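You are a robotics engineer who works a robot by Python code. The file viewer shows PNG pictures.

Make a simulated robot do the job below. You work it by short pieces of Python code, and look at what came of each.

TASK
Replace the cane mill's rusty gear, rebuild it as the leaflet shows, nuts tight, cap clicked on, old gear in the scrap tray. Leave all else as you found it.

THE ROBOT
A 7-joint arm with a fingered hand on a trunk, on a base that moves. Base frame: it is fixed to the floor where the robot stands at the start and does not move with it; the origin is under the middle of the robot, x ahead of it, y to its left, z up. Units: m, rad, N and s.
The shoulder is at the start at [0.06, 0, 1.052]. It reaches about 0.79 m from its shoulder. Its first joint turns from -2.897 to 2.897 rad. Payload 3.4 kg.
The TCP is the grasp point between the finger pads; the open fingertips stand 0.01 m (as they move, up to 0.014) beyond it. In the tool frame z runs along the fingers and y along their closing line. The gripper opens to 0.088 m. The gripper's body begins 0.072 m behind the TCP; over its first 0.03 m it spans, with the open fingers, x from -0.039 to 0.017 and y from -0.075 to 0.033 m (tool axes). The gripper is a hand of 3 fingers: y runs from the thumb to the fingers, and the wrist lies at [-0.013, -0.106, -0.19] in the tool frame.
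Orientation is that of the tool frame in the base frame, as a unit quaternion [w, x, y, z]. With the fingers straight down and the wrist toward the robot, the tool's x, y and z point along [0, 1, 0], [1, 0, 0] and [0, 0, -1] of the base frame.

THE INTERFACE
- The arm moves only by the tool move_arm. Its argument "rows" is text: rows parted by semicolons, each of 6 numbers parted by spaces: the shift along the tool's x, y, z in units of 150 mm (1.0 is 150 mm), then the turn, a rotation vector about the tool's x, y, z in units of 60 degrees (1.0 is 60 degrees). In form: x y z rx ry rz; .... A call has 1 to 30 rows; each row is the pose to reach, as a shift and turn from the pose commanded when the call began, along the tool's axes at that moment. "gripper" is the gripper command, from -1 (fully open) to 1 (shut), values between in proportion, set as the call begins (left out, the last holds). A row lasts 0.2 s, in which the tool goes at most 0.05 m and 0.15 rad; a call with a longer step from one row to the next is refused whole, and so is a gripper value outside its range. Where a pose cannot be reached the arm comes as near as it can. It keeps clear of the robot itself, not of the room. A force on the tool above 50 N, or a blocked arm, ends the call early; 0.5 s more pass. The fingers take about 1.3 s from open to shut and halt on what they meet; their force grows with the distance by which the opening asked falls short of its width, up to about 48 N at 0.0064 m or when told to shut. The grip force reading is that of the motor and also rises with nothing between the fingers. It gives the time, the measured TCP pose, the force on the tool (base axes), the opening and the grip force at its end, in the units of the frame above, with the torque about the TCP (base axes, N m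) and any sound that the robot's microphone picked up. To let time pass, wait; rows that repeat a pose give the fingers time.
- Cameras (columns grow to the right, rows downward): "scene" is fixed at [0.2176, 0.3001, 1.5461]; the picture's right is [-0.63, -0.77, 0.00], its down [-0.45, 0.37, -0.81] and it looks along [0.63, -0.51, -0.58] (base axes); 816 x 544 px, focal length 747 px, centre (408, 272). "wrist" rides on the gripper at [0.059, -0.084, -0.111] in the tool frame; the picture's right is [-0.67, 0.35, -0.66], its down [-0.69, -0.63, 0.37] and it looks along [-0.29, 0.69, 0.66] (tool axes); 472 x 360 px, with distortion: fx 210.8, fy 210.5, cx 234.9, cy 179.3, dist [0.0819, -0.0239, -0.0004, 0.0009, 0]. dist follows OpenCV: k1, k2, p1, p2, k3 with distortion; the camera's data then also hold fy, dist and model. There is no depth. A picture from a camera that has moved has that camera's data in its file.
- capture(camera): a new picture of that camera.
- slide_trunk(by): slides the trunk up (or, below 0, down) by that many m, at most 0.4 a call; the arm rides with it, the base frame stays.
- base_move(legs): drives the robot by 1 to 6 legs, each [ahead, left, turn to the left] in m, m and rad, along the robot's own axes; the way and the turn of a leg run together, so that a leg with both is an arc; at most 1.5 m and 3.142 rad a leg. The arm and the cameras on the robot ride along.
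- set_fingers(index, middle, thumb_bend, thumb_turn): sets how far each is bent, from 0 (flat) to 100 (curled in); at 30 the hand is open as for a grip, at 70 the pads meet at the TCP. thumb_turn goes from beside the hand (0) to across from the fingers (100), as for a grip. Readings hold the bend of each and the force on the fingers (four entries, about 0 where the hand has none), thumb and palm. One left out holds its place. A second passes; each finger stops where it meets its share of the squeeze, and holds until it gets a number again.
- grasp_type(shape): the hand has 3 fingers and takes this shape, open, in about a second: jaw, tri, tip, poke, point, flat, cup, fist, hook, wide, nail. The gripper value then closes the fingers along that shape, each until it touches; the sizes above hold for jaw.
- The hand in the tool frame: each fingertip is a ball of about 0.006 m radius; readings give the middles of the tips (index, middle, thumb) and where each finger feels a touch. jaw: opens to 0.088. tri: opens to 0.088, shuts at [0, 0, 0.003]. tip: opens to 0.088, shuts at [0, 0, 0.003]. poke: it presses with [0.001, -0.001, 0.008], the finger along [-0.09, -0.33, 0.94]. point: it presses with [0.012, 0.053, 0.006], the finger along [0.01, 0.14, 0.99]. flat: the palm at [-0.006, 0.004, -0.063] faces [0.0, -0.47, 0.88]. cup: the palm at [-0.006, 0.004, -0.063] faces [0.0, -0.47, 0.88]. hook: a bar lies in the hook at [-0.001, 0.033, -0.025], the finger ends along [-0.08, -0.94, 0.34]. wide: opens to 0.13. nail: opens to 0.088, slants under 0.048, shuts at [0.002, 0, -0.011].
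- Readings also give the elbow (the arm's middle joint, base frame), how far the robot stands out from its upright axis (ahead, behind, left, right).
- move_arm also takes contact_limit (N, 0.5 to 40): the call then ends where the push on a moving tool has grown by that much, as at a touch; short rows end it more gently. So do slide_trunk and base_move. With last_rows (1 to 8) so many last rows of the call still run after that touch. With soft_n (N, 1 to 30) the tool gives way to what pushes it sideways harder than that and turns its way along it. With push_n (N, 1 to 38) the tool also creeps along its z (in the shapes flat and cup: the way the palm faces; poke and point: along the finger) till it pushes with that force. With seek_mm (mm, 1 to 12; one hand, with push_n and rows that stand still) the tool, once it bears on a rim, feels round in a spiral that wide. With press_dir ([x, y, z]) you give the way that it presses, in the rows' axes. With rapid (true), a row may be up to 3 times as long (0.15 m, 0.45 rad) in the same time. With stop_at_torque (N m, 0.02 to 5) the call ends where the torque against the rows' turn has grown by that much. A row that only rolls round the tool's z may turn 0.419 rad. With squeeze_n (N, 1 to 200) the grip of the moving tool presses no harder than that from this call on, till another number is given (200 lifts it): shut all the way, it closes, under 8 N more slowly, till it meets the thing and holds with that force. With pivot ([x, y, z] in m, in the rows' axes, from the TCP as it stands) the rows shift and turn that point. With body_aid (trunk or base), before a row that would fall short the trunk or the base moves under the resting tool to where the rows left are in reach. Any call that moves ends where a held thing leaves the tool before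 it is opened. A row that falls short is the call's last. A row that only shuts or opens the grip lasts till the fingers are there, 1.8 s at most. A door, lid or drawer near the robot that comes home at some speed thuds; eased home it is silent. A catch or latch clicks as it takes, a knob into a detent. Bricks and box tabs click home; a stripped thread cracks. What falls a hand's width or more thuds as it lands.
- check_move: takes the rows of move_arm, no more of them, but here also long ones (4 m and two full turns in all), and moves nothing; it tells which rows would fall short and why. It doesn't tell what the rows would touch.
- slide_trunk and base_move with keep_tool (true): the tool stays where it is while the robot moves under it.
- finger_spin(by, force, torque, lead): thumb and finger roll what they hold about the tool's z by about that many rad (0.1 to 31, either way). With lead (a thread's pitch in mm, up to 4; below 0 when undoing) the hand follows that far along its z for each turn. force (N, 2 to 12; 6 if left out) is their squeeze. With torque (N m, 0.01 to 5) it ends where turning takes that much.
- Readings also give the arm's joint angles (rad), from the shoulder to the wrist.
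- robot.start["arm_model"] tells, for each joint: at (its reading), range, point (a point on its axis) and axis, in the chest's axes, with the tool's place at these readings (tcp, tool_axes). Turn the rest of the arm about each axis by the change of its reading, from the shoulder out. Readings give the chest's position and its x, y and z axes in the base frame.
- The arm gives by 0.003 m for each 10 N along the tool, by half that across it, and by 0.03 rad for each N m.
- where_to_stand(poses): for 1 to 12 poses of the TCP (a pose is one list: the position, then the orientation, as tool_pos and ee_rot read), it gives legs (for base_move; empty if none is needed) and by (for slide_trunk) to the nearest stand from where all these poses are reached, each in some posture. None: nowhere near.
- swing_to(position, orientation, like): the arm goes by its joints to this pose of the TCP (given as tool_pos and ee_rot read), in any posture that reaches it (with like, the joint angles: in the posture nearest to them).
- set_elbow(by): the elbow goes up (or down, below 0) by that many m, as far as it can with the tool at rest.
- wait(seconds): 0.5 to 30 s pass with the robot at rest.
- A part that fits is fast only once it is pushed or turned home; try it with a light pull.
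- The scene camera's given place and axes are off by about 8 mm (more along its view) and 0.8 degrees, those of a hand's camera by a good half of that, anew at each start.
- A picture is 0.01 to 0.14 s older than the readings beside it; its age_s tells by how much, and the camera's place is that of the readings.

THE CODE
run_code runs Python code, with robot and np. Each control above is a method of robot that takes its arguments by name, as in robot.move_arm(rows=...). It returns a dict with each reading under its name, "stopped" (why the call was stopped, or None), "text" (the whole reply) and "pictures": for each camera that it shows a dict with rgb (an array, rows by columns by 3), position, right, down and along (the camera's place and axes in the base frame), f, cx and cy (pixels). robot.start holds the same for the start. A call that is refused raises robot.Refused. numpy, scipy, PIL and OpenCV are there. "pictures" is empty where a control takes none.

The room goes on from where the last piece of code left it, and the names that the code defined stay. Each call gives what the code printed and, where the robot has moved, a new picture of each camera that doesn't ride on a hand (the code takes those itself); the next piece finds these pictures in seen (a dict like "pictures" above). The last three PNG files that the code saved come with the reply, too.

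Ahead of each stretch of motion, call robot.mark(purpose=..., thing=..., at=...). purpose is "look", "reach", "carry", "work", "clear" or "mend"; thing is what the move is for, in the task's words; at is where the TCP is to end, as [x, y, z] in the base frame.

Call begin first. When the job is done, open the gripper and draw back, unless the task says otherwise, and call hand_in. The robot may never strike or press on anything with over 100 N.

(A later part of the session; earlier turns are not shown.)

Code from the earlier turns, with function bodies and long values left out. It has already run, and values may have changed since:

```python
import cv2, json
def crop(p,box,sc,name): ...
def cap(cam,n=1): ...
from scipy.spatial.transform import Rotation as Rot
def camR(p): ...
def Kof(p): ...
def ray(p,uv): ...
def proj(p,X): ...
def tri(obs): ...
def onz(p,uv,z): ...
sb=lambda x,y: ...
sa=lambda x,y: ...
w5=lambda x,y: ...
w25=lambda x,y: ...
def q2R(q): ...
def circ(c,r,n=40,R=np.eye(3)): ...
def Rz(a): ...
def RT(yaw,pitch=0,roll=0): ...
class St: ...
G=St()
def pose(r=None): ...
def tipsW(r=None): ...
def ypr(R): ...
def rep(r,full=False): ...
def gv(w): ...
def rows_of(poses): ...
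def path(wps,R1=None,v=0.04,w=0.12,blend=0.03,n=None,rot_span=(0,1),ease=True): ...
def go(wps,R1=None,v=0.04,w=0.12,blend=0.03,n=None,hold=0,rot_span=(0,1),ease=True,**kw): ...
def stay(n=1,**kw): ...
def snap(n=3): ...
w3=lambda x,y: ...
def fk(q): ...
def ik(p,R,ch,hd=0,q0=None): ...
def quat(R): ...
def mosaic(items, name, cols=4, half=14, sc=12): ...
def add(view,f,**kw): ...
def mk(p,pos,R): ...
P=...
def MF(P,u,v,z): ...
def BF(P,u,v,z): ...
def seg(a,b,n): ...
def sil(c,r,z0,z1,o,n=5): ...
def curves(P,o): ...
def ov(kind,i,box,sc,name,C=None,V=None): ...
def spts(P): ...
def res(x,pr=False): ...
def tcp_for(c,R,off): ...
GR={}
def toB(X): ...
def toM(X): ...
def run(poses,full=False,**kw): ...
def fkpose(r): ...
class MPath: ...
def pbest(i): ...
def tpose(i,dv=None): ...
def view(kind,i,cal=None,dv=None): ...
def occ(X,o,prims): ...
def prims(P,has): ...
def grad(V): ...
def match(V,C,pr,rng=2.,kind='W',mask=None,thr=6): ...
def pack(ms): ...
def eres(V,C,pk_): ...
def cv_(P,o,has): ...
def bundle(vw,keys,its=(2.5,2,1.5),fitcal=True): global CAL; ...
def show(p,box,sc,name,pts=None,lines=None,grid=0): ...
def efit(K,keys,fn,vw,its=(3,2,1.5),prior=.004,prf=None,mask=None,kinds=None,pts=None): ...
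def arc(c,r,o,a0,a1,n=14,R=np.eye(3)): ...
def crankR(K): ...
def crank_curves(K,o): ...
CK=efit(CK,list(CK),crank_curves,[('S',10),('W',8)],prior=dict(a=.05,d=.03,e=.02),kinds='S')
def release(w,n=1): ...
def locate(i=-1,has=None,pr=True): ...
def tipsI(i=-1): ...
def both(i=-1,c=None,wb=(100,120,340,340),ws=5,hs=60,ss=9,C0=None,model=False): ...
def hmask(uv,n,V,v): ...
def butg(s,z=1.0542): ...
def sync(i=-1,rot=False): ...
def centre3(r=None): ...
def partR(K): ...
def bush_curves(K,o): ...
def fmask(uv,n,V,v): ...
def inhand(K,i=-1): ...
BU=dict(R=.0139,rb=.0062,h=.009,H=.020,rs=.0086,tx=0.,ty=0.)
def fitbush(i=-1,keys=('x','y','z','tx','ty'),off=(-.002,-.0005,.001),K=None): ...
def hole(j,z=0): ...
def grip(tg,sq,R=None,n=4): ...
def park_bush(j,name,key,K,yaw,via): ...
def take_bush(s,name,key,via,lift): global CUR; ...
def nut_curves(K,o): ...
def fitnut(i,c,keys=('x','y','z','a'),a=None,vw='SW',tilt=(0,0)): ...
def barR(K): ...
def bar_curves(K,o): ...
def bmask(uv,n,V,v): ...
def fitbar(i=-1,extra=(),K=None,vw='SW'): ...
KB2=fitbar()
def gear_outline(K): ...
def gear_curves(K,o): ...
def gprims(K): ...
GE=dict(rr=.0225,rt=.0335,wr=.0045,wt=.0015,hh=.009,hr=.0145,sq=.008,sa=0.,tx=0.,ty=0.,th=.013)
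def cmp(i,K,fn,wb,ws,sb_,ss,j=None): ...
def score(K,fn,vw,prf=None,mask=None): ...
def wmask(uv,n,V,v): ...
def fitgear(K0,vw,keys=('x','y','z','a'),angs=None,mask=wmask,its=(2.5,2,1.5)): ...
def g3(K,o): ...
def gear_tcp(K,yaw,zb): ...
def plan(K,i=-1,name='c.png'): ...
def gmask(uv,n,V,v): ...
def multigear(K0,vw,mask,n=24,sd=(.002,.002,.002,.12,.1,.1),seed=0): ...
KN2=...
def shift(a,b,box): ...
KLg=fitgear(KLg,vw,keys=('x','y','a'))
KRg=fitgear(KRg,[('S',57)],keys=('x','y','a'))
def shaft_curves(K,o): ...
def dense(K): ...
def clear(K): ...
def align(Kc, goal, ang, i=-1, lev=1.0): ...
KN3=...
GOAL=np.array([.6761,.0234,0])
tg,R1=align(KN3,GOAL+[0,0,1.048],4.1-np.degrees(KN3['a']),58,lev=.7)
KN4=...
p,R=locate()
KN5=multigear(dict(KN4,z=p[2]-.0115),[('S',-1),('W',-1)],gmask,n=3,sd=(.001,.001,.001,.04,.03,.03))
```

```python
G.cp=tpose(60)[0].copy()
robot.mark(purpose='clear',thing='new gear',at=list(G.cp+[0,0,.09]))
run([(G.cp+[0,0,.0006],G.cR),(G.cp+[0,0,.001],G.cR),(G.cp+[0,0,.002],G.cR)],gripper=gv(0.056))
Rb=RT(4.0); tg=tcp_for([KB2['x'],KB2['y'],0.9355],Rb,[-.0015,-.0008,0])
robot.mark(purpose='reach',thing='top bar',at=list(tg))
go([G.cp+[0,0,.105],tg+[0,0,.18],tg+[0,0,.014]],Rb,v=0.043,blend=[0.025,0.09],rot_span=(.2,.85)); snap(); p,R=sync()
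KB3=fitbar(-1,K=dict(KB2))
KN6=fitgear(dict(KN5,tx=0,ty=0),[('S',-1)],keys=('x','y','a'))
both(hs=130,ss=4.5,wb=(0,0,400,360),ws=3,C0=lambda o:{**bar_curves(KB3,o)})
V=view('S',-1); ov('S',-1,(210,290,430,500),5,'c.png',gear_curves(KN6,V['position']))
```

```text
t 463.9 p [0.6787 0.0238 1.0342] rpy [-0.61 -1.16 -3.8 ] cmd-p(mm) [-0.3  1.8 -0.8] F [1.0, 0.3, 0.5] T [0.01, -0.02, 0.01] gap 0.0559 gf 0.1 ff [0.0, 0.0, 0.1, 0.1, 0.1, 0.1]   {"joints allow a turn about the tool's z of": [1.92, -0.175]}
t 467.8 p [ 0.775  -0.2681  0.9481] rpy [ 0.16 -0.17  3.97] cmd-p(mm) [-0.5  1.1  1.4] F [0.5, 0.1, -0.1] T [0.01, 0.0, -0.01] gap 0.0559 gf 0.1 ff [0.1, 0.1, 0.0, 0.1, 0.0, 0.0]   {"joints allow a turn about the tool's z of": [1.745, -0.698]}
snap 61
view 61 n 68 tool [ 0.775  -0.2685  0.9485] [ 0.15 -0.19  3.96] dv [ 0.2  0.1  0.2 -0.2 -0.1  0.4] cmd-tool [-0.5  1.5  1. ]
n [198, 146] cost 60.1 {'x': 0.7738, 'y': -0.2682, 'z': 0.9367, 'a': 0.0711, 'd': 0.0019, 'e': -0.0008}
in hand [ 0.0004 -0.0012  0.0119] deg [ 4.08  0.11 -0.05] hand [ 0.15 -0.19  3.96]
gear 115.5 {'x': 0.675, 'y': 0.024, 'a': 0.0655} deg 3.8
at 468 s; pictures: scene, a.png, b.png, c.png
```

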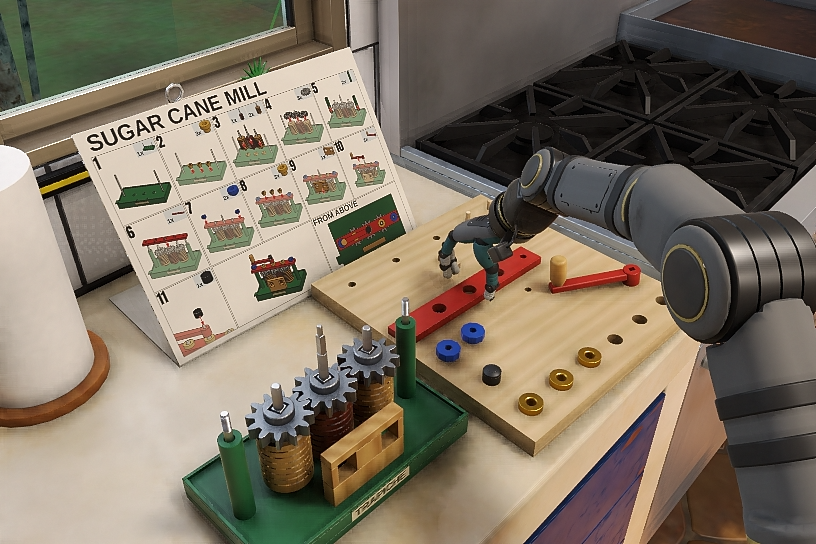

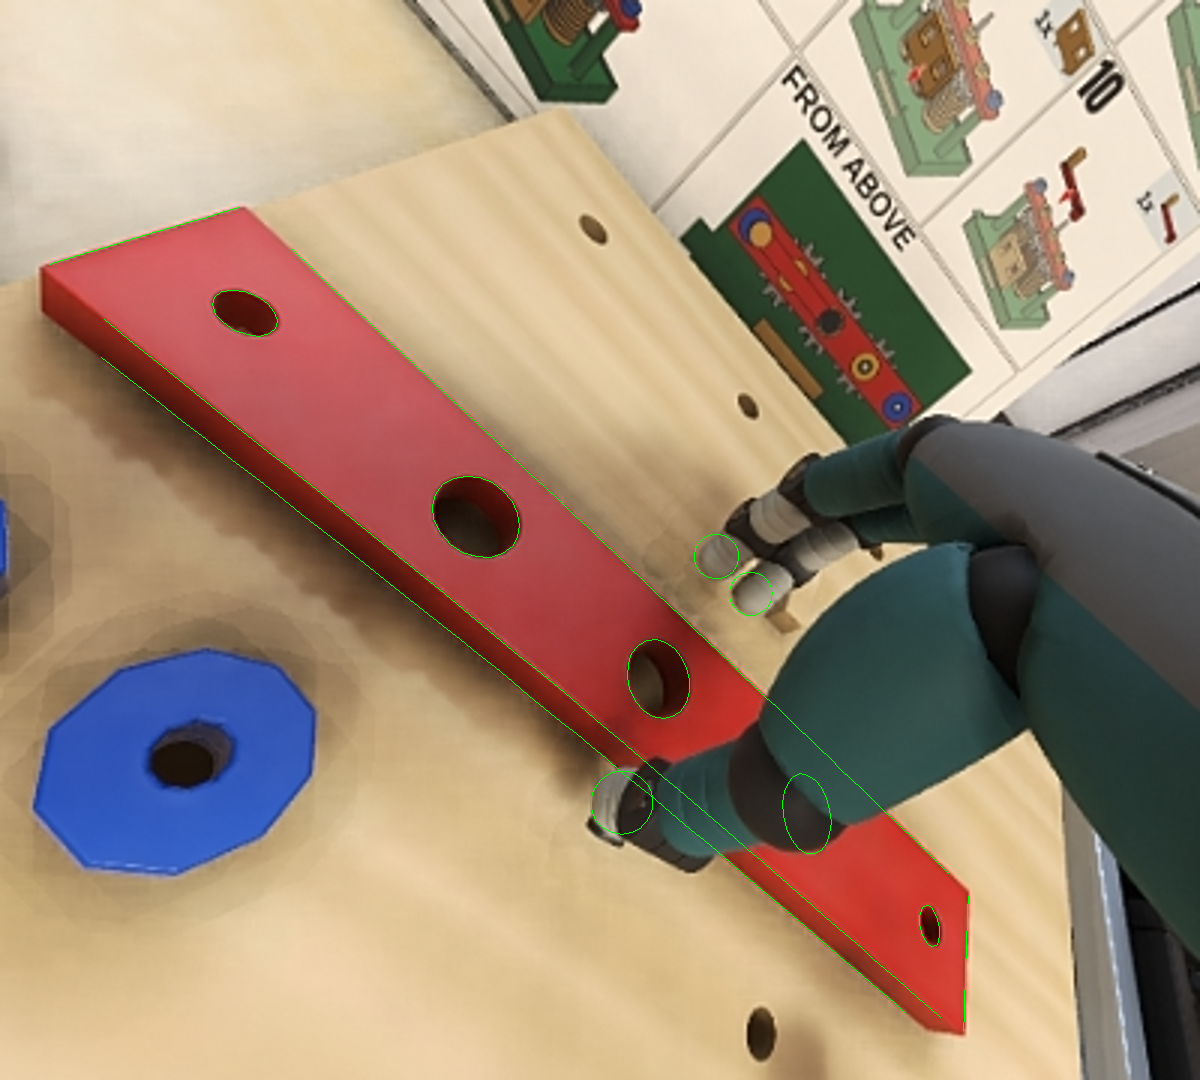

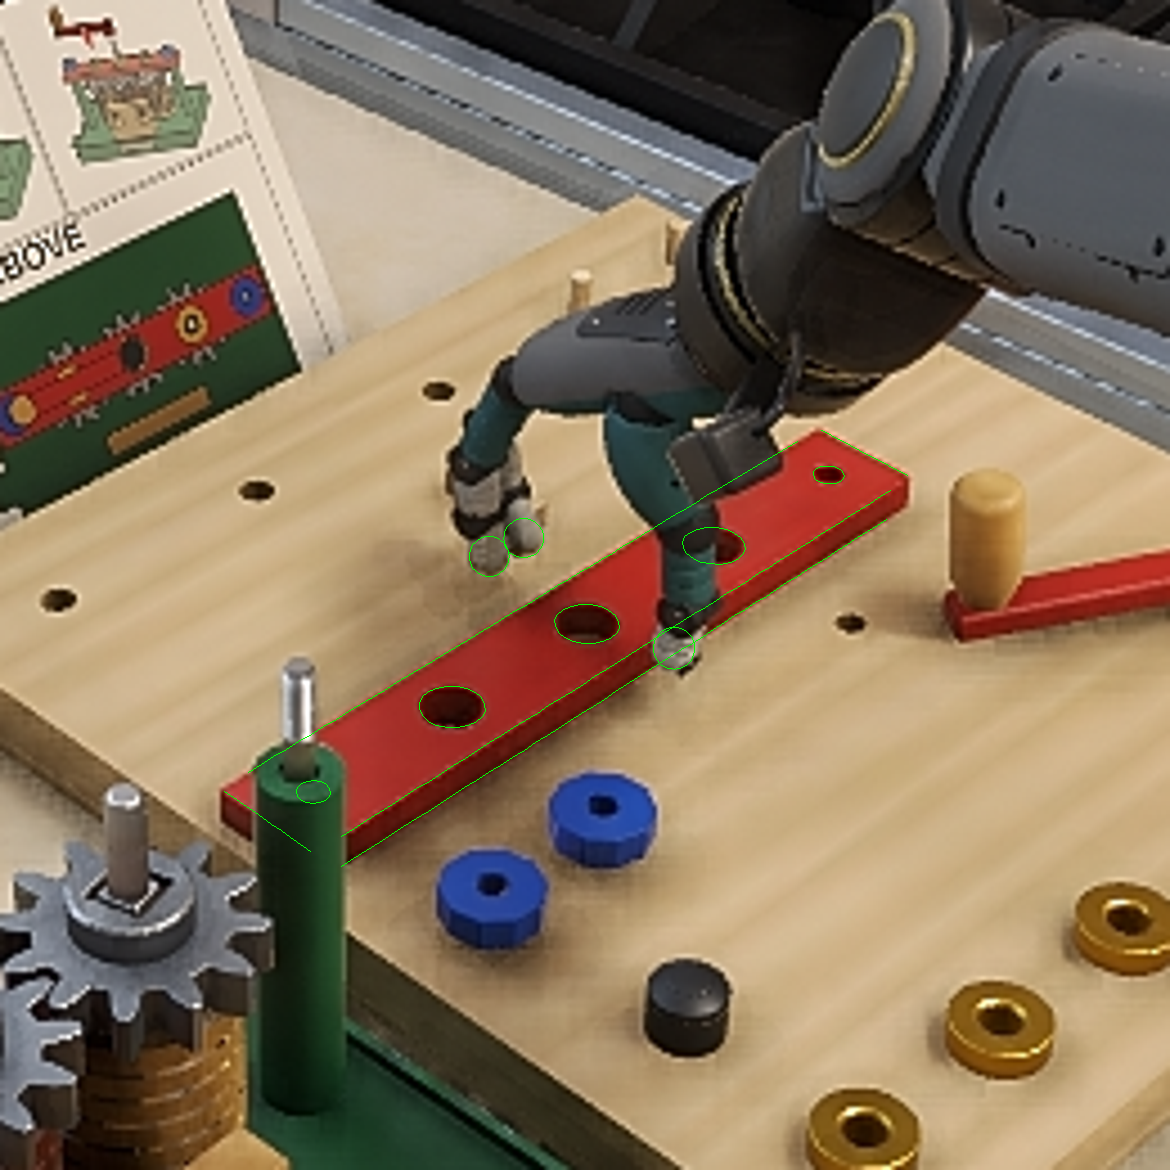

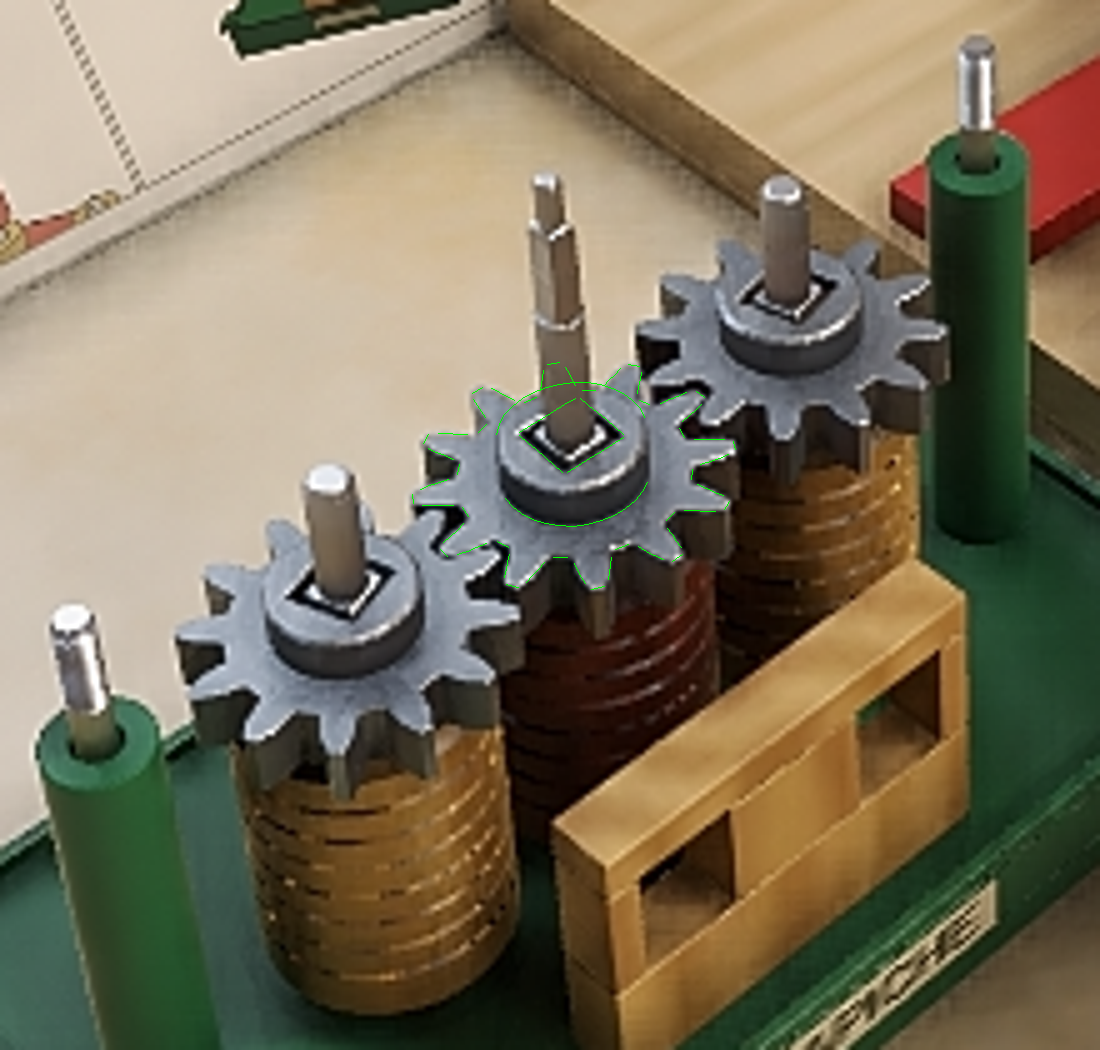

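```python
tg=tcp_for([KB3['x'],KB3['y'],0.9353],Rb,[-.0015,-.0008,0])
go([tg+[0,0,.006],tg],v=0.005,blend=.002,ease=False,contact_limit=2,gripper=gv(0.05))
stay(1,gripper=1,squeeze_n=18); ff=G.r['finger forces']
STUD={1:np.array([0.6619,0.1342,1.0635]),-1:np.array([0.6866,-0.0881,1.0635])}; SM=(STUD[1]+STUD[-1])/2; YS=np.degrees(np.arctan2(STUD[-1][0]-STUD[1][0],STUD[1][1]-STUD[-1][1]))
if min(ff[0],ff[1],ff[4])>2:
    tg=tcp_for(np.r_[SM[:2],1.114],RT(YS),[-.0015,-.001,0])
    robot.mark(purpose='carry',thing='top bar',at=list(tg-[0,0,.071]))
    go([G.cp+[0,0,.19],tg+[0.006,-0.003,.012],tg],RT(YS),v=0.035,blend=[0.07,0.01],rot_span=(.2,.9))
snap(); locate(); KB4=fitbar()
both(hs=130,ss=4.5,wb=(0,0,400,360),ws=3,C0=lambda o:{**bar_curves(KB4,o),**{str(s):circ(STUD[s],.003) for s in STUD}})
```

```text
t 469.0 p [ 0.7747 -0.267   0.9371] rpy [ 0.16 -0.17  3.97] cmd-p(mm) [-0.2  0.4 -1.8] F [0.1, 0.1, 2.6] T [-0.01, 0.0, 0.01] gap 0.0494 gf 0.0 ff [0.1, 0.7, 0.0, 0.1, 1.0, 0.0]   {'touch': [None, [-0.0079, 0.0306, 0.0095], [0.0027, -0.0352, 0.0104]], "joints allow a turn about the tool's z of": [1.745, -0.698]}
t 469.8 p [ 0.7744 -0.2668  0.9373] rpy [0.25 0.07 3.89] cmd-p(mm) [ 0.1  0.2 -2. ] F [-0.1, 0.4, 1.9] T [-0.01, 0.06, 0.02] gap 0.0377 gf 0.0 ff [0.4, 0.7, 0.1, 0.0, 2.5, 0.0]   {'mean force': [0.02, -0.1, 2.03], 'touch': [[0.005, 0.0163, 0.0024], [-0.009, 0.0176, 0.0034], [0.0029, -0.0307, 0.0098]], "joints allow a turn about the tool's z of": [1.745, -0.698]}
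snap 62
view 62 n 59 tool [ 0.7738 -0.2662  0.9359] [0.2  0.02 3.93] dv [-0.1  0.1 -0.3 -0.4  0.3  0. ] cmd-tool [ 0.7 -0.4 -0.6]
n [196, 137] cost 74.7 {'x': 0.7727, 'y': -0.268, 'z': 0.9369, 'a': 0.071, 'd': 0.002, 'e': 0.0011}
in hand [-0.0017 -0.0012 -0.001 ] deg [4.07 0.11 0.06] hand [0.2  0.02 3.93]
at 470 s; pictures: scene, a.png, b.png
```

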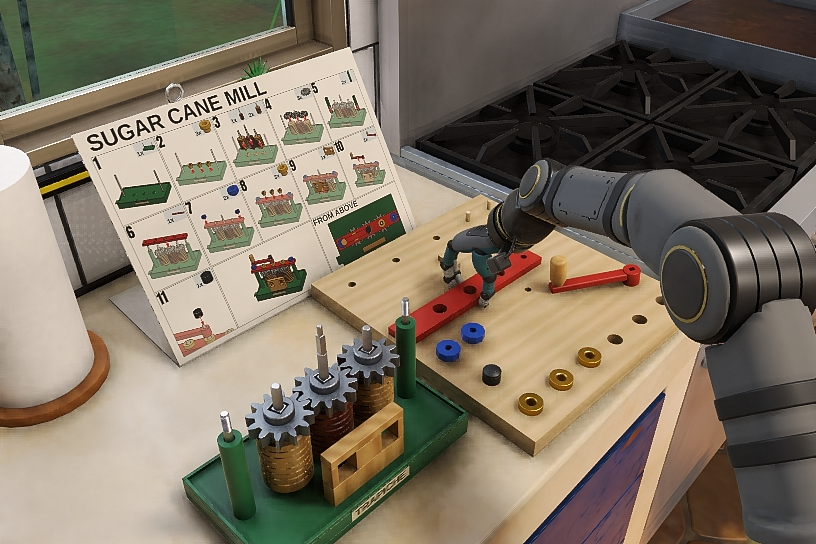

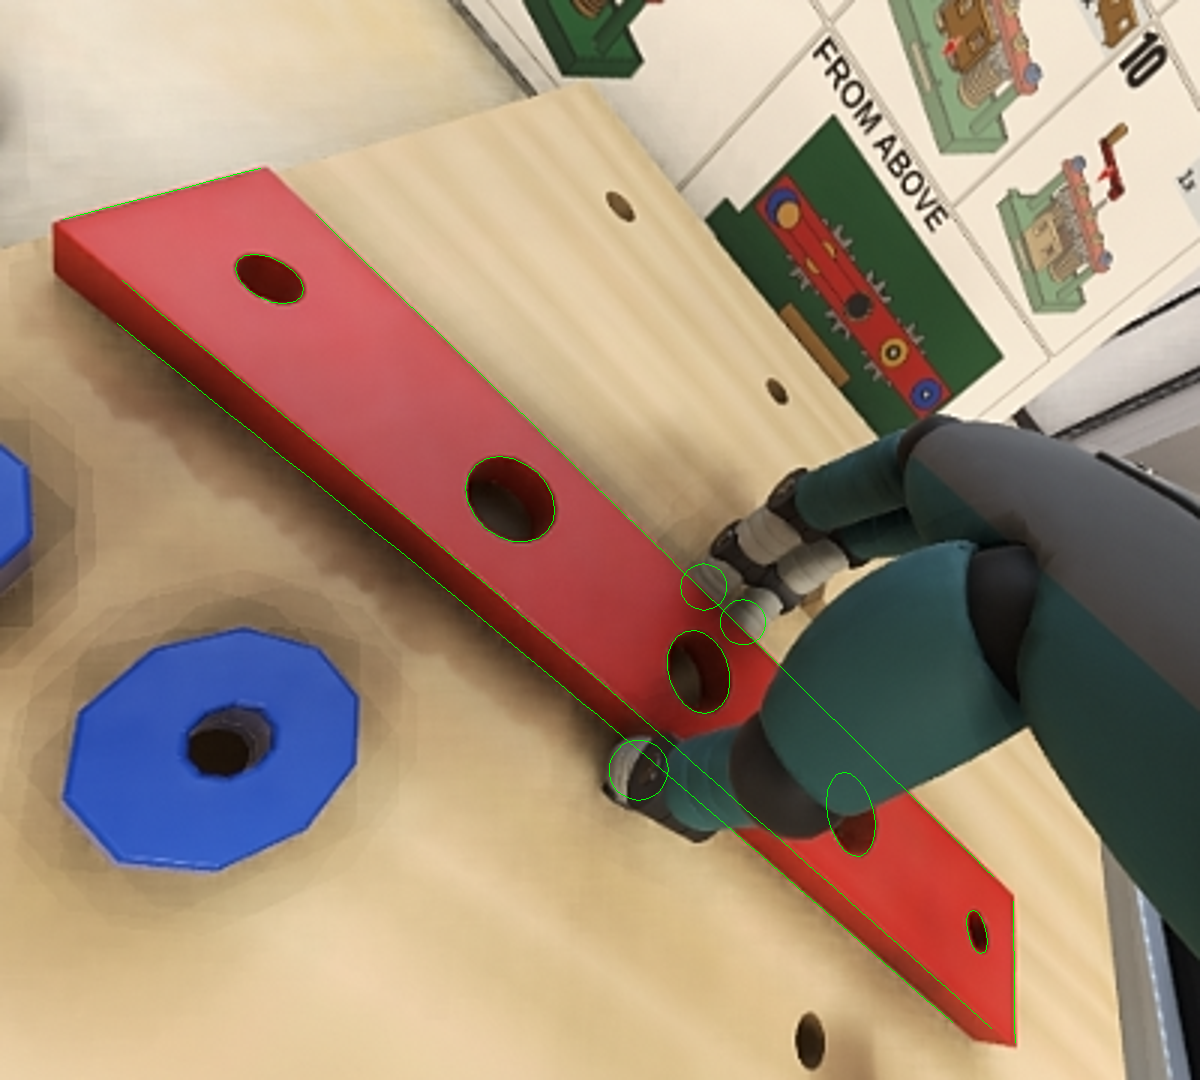

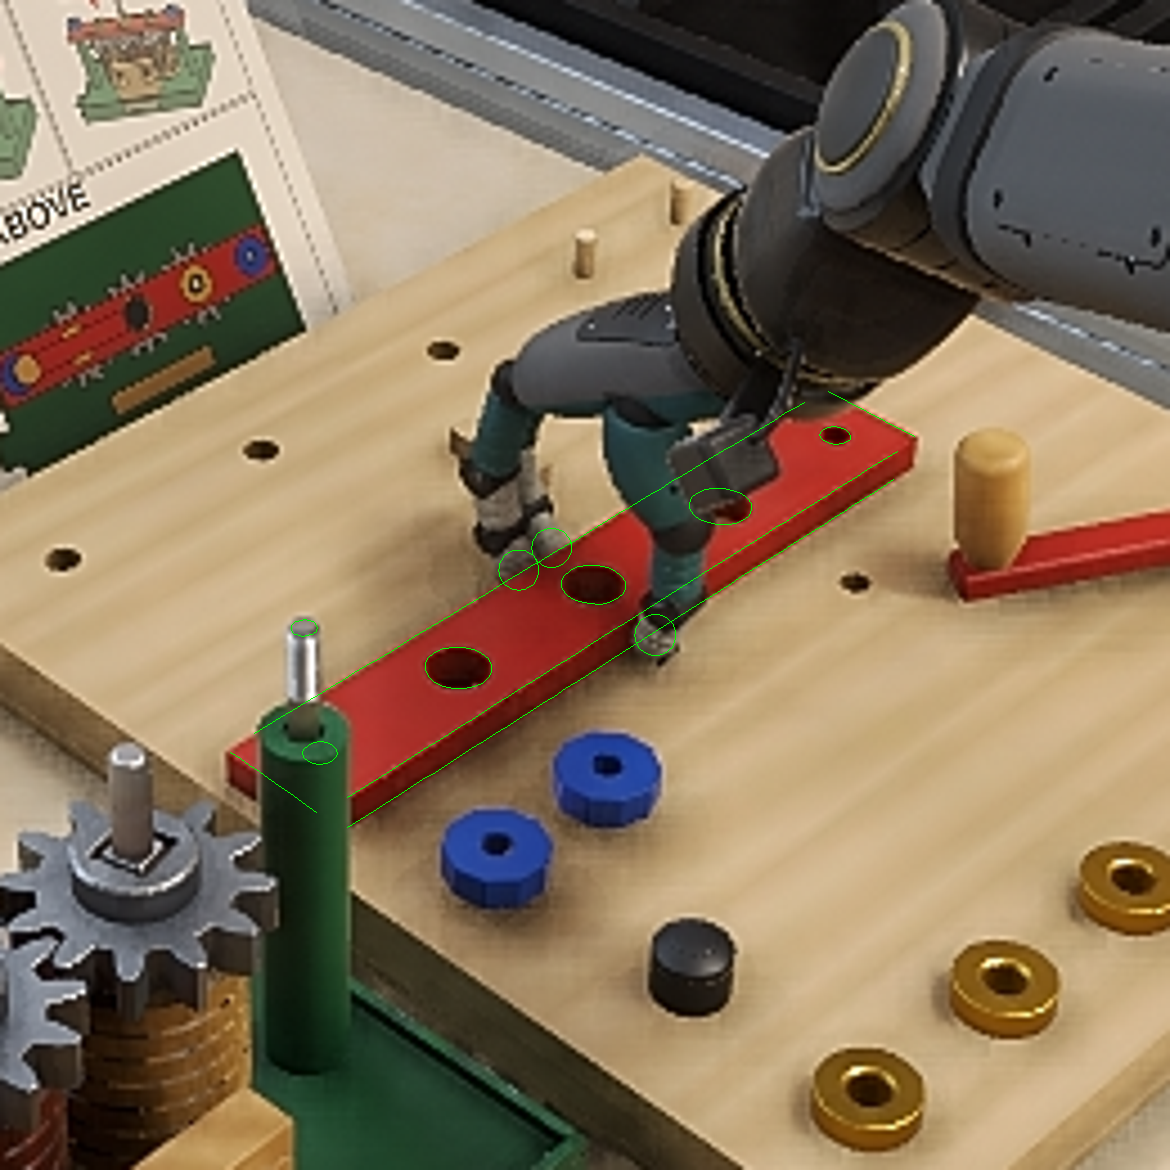

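```python
import inspect
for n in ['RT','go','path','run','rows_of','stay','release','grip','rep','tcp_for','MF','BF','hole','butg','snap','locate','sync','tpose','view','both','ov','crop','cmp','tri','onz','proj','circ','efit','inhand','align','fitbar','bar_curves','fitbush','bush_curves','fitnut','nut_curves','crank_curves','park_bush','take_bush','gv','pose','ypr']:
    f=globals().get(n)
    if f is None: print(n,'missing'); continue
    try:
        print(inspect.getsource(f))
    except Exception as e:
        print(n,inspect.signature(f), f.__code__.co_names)
print(G.cp,ypr(G.cR)); print(G.r['text'])
print(GR); print(CK); print(BU); print(P); print(KB4)
```

```text
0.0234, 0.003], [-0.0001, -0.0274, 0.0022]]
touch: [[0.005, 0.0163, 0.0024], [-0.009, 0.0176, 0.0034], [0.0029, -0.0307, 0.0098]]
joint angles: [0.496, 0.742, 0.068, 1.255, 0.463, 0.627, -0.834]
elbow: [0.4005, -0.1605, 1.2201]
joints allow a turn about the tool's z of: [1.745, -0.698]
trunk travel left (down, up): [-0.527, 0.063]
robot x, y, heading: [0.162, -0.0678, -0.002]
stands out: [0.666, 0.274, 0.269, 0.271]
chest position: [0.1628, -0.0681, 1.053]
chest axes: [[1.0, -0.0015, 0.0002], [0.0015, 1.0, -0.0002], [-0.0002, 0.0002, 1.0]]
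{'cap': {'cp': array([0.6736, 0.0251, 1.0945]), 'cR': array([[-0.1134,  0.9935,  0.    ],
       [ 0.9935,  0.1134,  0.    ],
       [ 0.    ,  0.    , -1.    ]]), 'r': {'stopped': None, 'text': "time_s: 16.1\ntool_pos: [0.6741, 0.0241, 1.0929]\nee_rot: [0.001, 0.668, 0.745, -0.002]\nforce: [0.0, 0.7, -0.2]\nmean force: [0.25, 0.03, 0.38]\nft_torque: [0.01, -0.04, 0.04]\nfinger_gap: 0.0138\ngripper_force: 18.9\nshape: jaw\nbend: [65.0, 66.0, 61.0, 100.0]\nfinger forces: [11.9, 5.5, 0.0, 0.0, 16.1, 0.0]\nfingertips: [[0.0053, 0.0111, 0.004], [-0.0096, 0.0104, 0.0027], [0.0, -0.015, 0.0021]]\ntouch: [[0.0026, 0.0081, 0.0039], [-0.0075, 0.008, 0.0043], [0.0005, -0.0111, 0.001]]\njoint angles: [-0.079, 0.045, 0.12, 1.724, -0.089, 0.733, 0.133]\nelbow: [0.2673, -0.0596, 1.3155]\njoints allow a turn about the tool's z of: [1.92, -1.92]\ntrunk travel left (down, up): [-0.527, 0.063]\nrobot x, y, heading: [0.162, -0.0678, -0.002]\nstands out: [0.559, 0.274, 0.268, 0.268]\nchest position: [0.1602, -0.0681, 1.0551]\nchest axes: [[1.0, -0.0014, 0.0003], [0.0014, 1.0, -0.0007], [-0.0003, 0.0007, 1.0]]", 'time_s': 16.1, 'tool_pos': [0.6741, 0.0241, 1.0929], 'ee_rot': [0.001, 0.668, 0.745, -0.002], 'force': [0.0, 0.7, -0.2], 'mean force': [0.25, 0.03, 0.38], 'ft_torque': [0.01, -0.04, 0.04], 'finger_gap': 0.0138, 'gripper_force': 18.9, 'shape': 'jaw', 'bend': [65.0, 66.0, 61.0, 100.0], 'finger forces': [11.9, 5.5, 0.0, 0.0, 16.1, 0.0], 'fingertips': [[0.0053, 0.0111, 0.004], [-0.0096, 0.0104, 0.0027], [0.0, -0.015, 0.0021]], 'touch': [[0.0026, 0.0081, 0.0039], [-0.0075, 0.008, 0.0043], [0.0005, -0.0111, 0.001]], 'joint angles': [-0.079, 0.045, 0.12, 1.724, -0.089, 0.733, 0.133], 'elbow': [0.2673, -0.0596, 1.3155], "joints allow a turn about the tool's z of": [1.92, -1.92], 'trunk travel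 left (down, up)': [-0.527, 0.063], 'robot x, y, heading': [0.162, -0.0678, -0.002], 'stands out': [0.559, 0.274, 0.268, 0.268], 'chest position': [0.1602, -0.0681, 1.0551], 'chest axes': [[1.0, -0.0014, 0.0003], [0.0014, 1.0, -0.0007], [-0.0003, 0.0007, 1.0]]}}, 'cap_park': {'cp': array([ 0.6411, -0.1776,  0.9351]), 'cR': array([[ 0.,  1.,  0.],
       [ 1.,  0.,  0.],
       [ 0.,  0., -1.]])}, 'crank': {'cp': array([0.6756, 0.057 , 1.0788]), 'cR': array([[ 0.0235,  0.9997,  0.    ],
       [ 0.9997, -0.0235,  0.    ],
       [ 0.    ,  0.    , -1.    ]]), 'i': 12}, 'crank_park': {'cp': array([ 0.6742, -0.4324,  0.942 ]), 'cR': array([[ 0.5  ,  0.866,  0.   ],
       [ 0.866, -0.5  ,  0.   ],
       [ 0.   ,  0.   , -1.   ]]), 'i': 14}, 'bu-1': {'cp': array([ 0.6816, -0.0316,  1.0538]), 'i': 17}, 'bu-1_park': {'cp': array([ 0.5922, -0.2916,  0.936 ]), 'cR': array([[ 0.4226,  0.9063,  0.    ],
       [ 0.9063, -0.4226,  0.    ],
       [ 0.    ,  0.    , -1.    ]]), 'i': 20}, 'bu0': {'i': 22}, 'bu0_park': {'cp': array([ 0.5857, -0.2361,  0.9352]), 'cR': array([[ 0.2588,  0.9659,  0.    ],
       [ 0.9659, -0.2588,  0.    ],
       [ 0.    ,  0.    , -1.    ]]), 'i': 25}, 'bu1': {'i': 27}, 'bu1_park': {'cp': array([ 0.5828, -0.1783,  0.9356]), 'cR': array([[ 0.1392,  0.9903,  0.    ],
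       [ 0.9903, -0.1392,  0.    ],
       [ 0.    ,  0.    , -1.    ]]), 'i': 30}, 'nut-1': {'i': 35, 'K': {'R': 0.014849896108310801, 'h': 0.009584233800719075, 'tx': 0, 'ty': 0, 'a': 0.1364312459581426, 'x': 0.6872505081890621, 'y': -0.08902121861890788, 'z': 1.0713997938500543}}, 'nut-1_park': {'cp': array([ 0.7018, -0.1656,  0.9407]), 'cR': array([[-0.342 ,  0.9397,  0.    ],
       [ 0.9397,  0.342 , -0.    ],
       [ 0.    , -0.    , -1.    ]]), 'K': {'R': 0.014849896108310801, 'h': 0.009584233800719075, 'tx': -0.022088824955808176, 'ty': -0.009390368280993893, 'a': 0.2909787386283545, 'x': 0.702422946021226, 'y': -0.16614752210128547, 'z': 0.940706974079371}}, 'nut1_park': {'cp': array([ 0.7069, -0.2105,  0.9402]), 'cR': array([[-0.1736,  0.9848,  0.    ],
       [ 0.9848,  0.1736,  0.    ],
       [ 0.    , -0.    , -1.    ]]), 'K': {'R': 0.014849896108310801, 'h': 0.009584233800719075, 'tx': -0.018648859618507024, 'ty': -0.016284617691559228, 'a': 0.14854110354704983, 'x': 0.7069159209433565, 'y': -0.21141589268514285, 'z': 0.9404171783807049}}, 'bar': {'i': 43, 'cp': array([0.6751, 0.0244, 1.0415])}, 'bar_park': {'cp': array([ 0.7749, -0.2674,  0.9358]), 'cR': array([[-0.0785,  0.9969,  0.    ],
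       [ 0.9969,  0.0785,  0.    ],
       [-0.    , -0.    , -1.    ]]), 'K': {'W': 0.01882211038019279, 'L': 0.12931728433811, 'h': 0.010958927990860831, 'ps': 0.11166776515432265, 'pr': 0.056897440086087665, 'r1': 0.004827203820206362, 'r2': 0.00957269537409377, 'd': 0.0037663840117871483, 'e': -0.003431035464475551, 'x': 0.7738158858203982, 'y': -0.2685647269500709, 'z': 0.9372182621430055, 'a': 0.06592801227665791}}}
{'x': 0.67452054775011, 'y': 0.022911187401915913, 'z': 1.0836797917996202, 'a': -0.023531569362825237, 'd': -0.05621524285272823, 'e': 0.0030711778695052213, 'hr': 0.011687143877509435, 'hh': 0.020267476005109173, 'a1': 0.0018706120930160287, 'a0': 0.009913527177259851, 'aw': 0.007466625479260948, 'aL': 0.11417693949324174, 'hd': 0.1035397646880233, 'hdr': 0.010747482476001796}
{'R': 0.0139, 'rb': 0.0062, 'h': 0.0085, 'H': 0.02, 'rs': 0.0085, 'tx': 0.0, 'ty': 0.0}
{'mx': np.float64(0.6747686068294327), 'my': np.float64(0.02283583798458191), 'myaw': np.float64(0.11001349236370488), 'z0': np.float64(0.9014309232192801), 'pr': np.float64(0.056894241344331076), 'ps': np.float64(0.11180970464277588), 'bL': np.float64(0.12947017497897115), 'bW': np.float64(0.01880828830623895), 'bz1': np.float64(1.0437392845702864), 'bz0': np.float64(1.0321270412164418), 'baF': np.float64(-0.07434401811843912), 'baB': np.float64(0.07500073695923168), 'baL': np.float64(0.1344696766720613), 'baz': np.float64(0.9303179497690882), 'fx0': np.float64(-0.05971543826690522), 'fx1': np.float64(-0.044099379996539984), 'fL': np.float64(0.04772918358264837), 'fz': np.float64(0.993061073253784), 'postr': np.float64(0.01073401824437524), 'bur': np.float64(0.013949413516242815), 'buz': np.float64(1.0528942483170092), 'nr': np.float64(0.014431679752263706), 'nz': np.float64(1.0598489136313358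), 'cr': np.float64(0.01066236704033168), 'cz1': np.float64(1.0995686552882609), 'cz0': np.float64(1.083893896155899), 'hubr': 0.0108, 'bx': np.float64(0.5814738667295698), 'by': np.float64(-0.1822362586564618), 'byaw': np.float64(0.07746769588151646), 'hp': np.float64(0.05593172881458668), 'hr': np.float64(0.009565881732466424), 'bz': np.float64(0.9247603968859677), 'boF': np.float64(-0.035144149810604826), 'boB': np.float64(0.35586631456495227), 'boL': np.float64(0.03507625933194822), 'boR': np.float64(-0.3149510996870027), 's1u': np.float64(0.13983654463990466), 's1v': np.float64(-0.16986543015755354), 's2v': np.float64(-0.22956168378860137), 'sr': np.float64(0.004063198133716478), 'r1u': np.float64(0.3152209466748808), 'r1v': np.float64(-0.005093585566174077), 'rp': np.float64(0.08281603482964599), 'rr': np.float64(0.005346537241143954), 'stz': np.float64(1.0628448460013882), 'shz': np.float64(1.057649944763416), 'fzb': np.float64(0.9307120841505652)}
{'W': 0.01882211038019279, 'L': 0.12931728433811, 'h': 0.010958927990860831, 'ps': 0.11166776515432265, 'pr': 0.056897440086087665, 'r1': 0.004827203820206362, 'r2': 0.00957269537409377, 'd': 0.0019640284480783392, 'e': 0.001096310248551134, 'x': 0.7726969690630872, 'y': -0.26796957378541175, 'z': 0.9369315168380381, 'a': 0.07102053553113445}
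at 470 s; pictures: none, as the robot has not moved
```

```python
robot.mark(purpose='reach',thing='top bar',at=list(G.cp+[0,0,.001]))
tg=G.cp+[0,0,.001]
r=run([(tg,G.cR)]*2,gripper=1,squeeze_n=18)
if r['gripper_force']<9: r=stay(1,gripper=1,squeeze_n=18)
snap(); locate(); KB5=fitbar(K=KB4); both(C0=lambda o:bar_curves(KB5,o),wb=(0,60,472,360),ws=2.5,hs=110,ss=5)
```

```text
t 471.5 p [ 0.7726 -0.2671  0.9366] rpy [ 0.24 -0.09  3.89] cmd-p(mm) [ 1.9  0.5 -0.3] F [-0.1, -0.7, -2.7] T [0.0, 0.01, 0.01] gap 0.0305 gf 18.0 ff [10.2, 7.3, 0.0, 0.0, 17.5, 0.0]   {'touch': [[0.0047, 0.0183, 0.0028], [-0.0092, 0.0184, 0.0034], [0.0003, -0.0206, 0.0041]], "joints allow a turn about the tool's z of": [1.745, -0.698]}
snap 63
view 63 n 60 tool [ 0.7728 -0.2662  0.9359] [ 0.21 -0.13  3.94] dv [-0.1  0.1  0.1 -0.1 -0.1  0.3] cmd-tool [ 1.7 -0.4  0.4]
n [194, 138] cost 57.7 {'x': 0.772, 'y': -0.2679, 'z': 0.937, 'a': 0.0656, 'd': 0.0028, 'e': 0.0014}
in hand [-0.0017 -0.0009 -0.0011] deg [3.76 0.16 0.08] hand [ 0.21 -0.13  3.94]
at 471 s; pictures: scene, a.png, b.png
```

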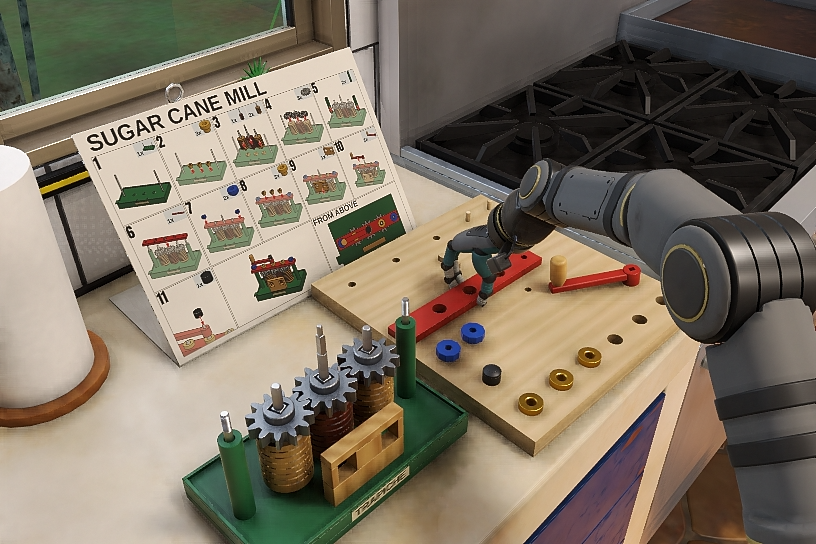

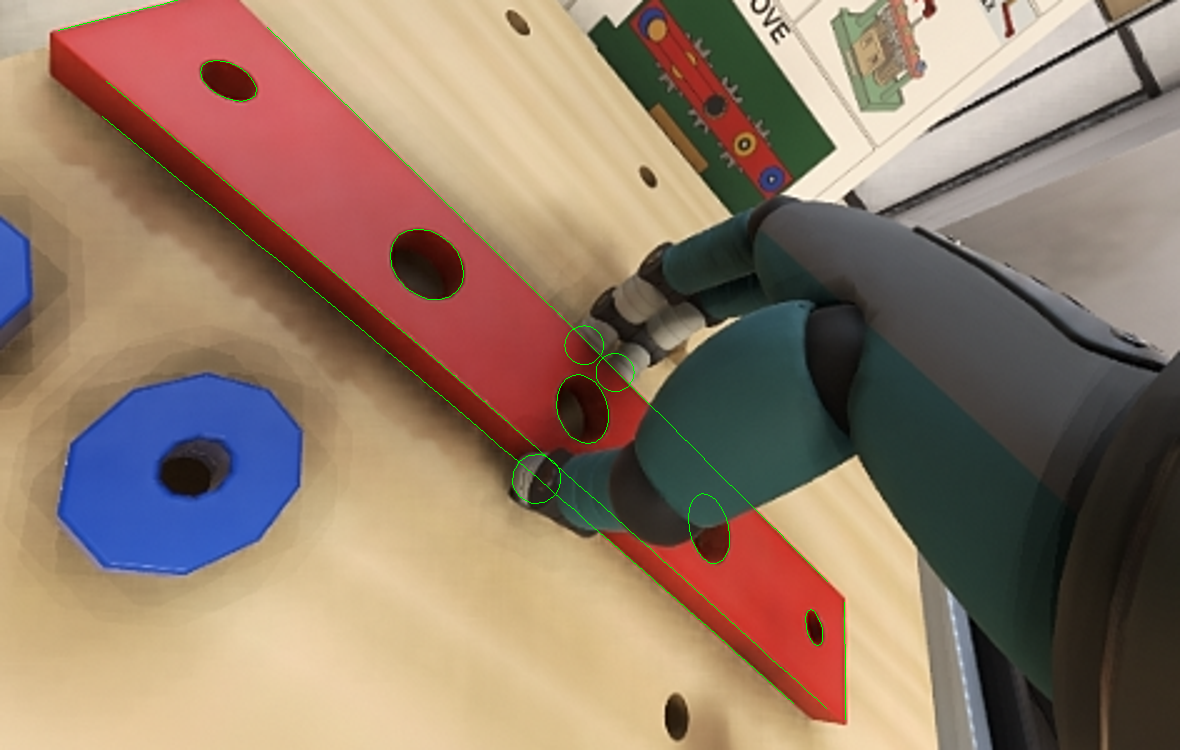

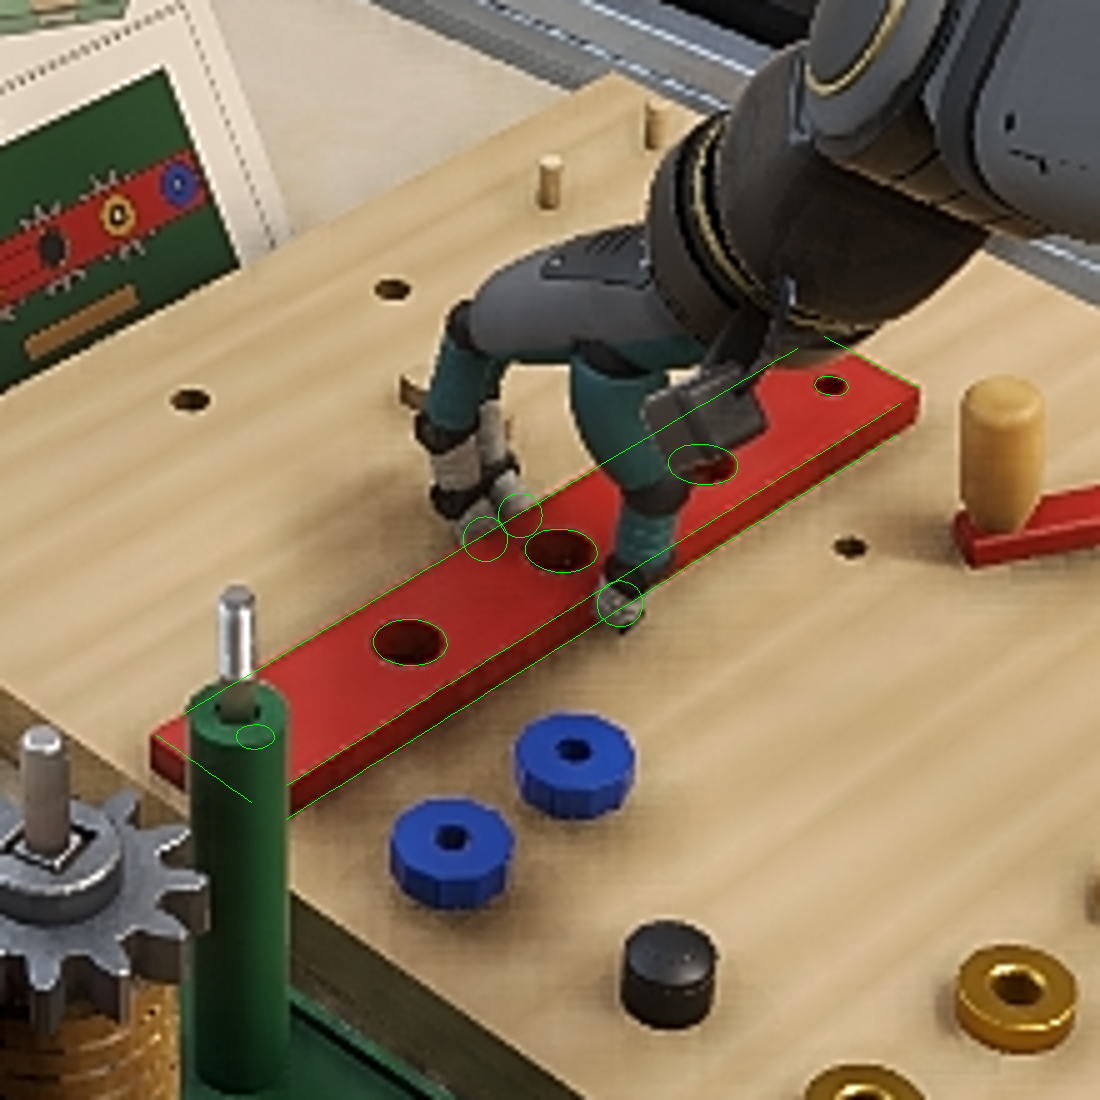

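```python
tg=tcp_for(np.r_[SM[:2],1.114],RT(YS),[-.0017,-.0009,0])
robot.mark(purpose='carry',thing='top bar',at=[tg[0],tg[1],1.0425])
go([G.cp+[0,0,.19],tg+[0.006,-0.003,.012],tg],RT(YS),v=0.035,blend=[0.07,0.01],rot_span=(.2,.9))
snap(); locate(); KB6=fitbar(); both(C0=lambda o:bar_curves(KB6,o),wb=(0,0,472,360),ws=2.5,hs=140,ss=4)
print(SM,STUD,YS)
```

```text
t 476.2 p [0.6748 0.0249 1.1142] rpy [0.33 0.14 6.16] cmd-p(mm) [ 0.2 -0.1 -0.2] F [0.0, -0.4, -3.8] T [0.0, -0.02, 0.0] gap 0.0304 gf 17.8 ff [9.7, 7.1, 0.1, 0.1, 17.0, 0.0]   {'touch': [[0.0052, 0.0178, 0.003], [-0.0086, 0.0184, 0.003], [-0.0006, -0.0199, 0.0026]], "joints allow a turn about the tool's z of": [1.745, -1.92]}
snap 64
view 64 n 138 tool [0.674  0.0257 1.1147] [0.35 0.09 6.2 ] dv [-0.7  0.5  0.4 -0.6  0.6  0.8] cmd-tool [ 1.  -0.9 -0.7]
n [221, 135] cost 55.7 {'x': 0.6733, 'y': 0.0238, 'z': 1.1157, 'a': 0.1039, 'd': 0.0229, 'e': 0.0012}
in hand [-0.0018 -0.0009 -0.001 ] deg [5.96 1.31 0.07] hand [0.35 0.09 6.2 ]
[0.6743 0.0231 1.0635] {1: array([0.6619, 0.1342, 1.0635]), -1: array([ 0.6866, -0.0881,  1.0635])} 6.3401917459098955
at 476 s; pictures: scene, a.png, b.png
```

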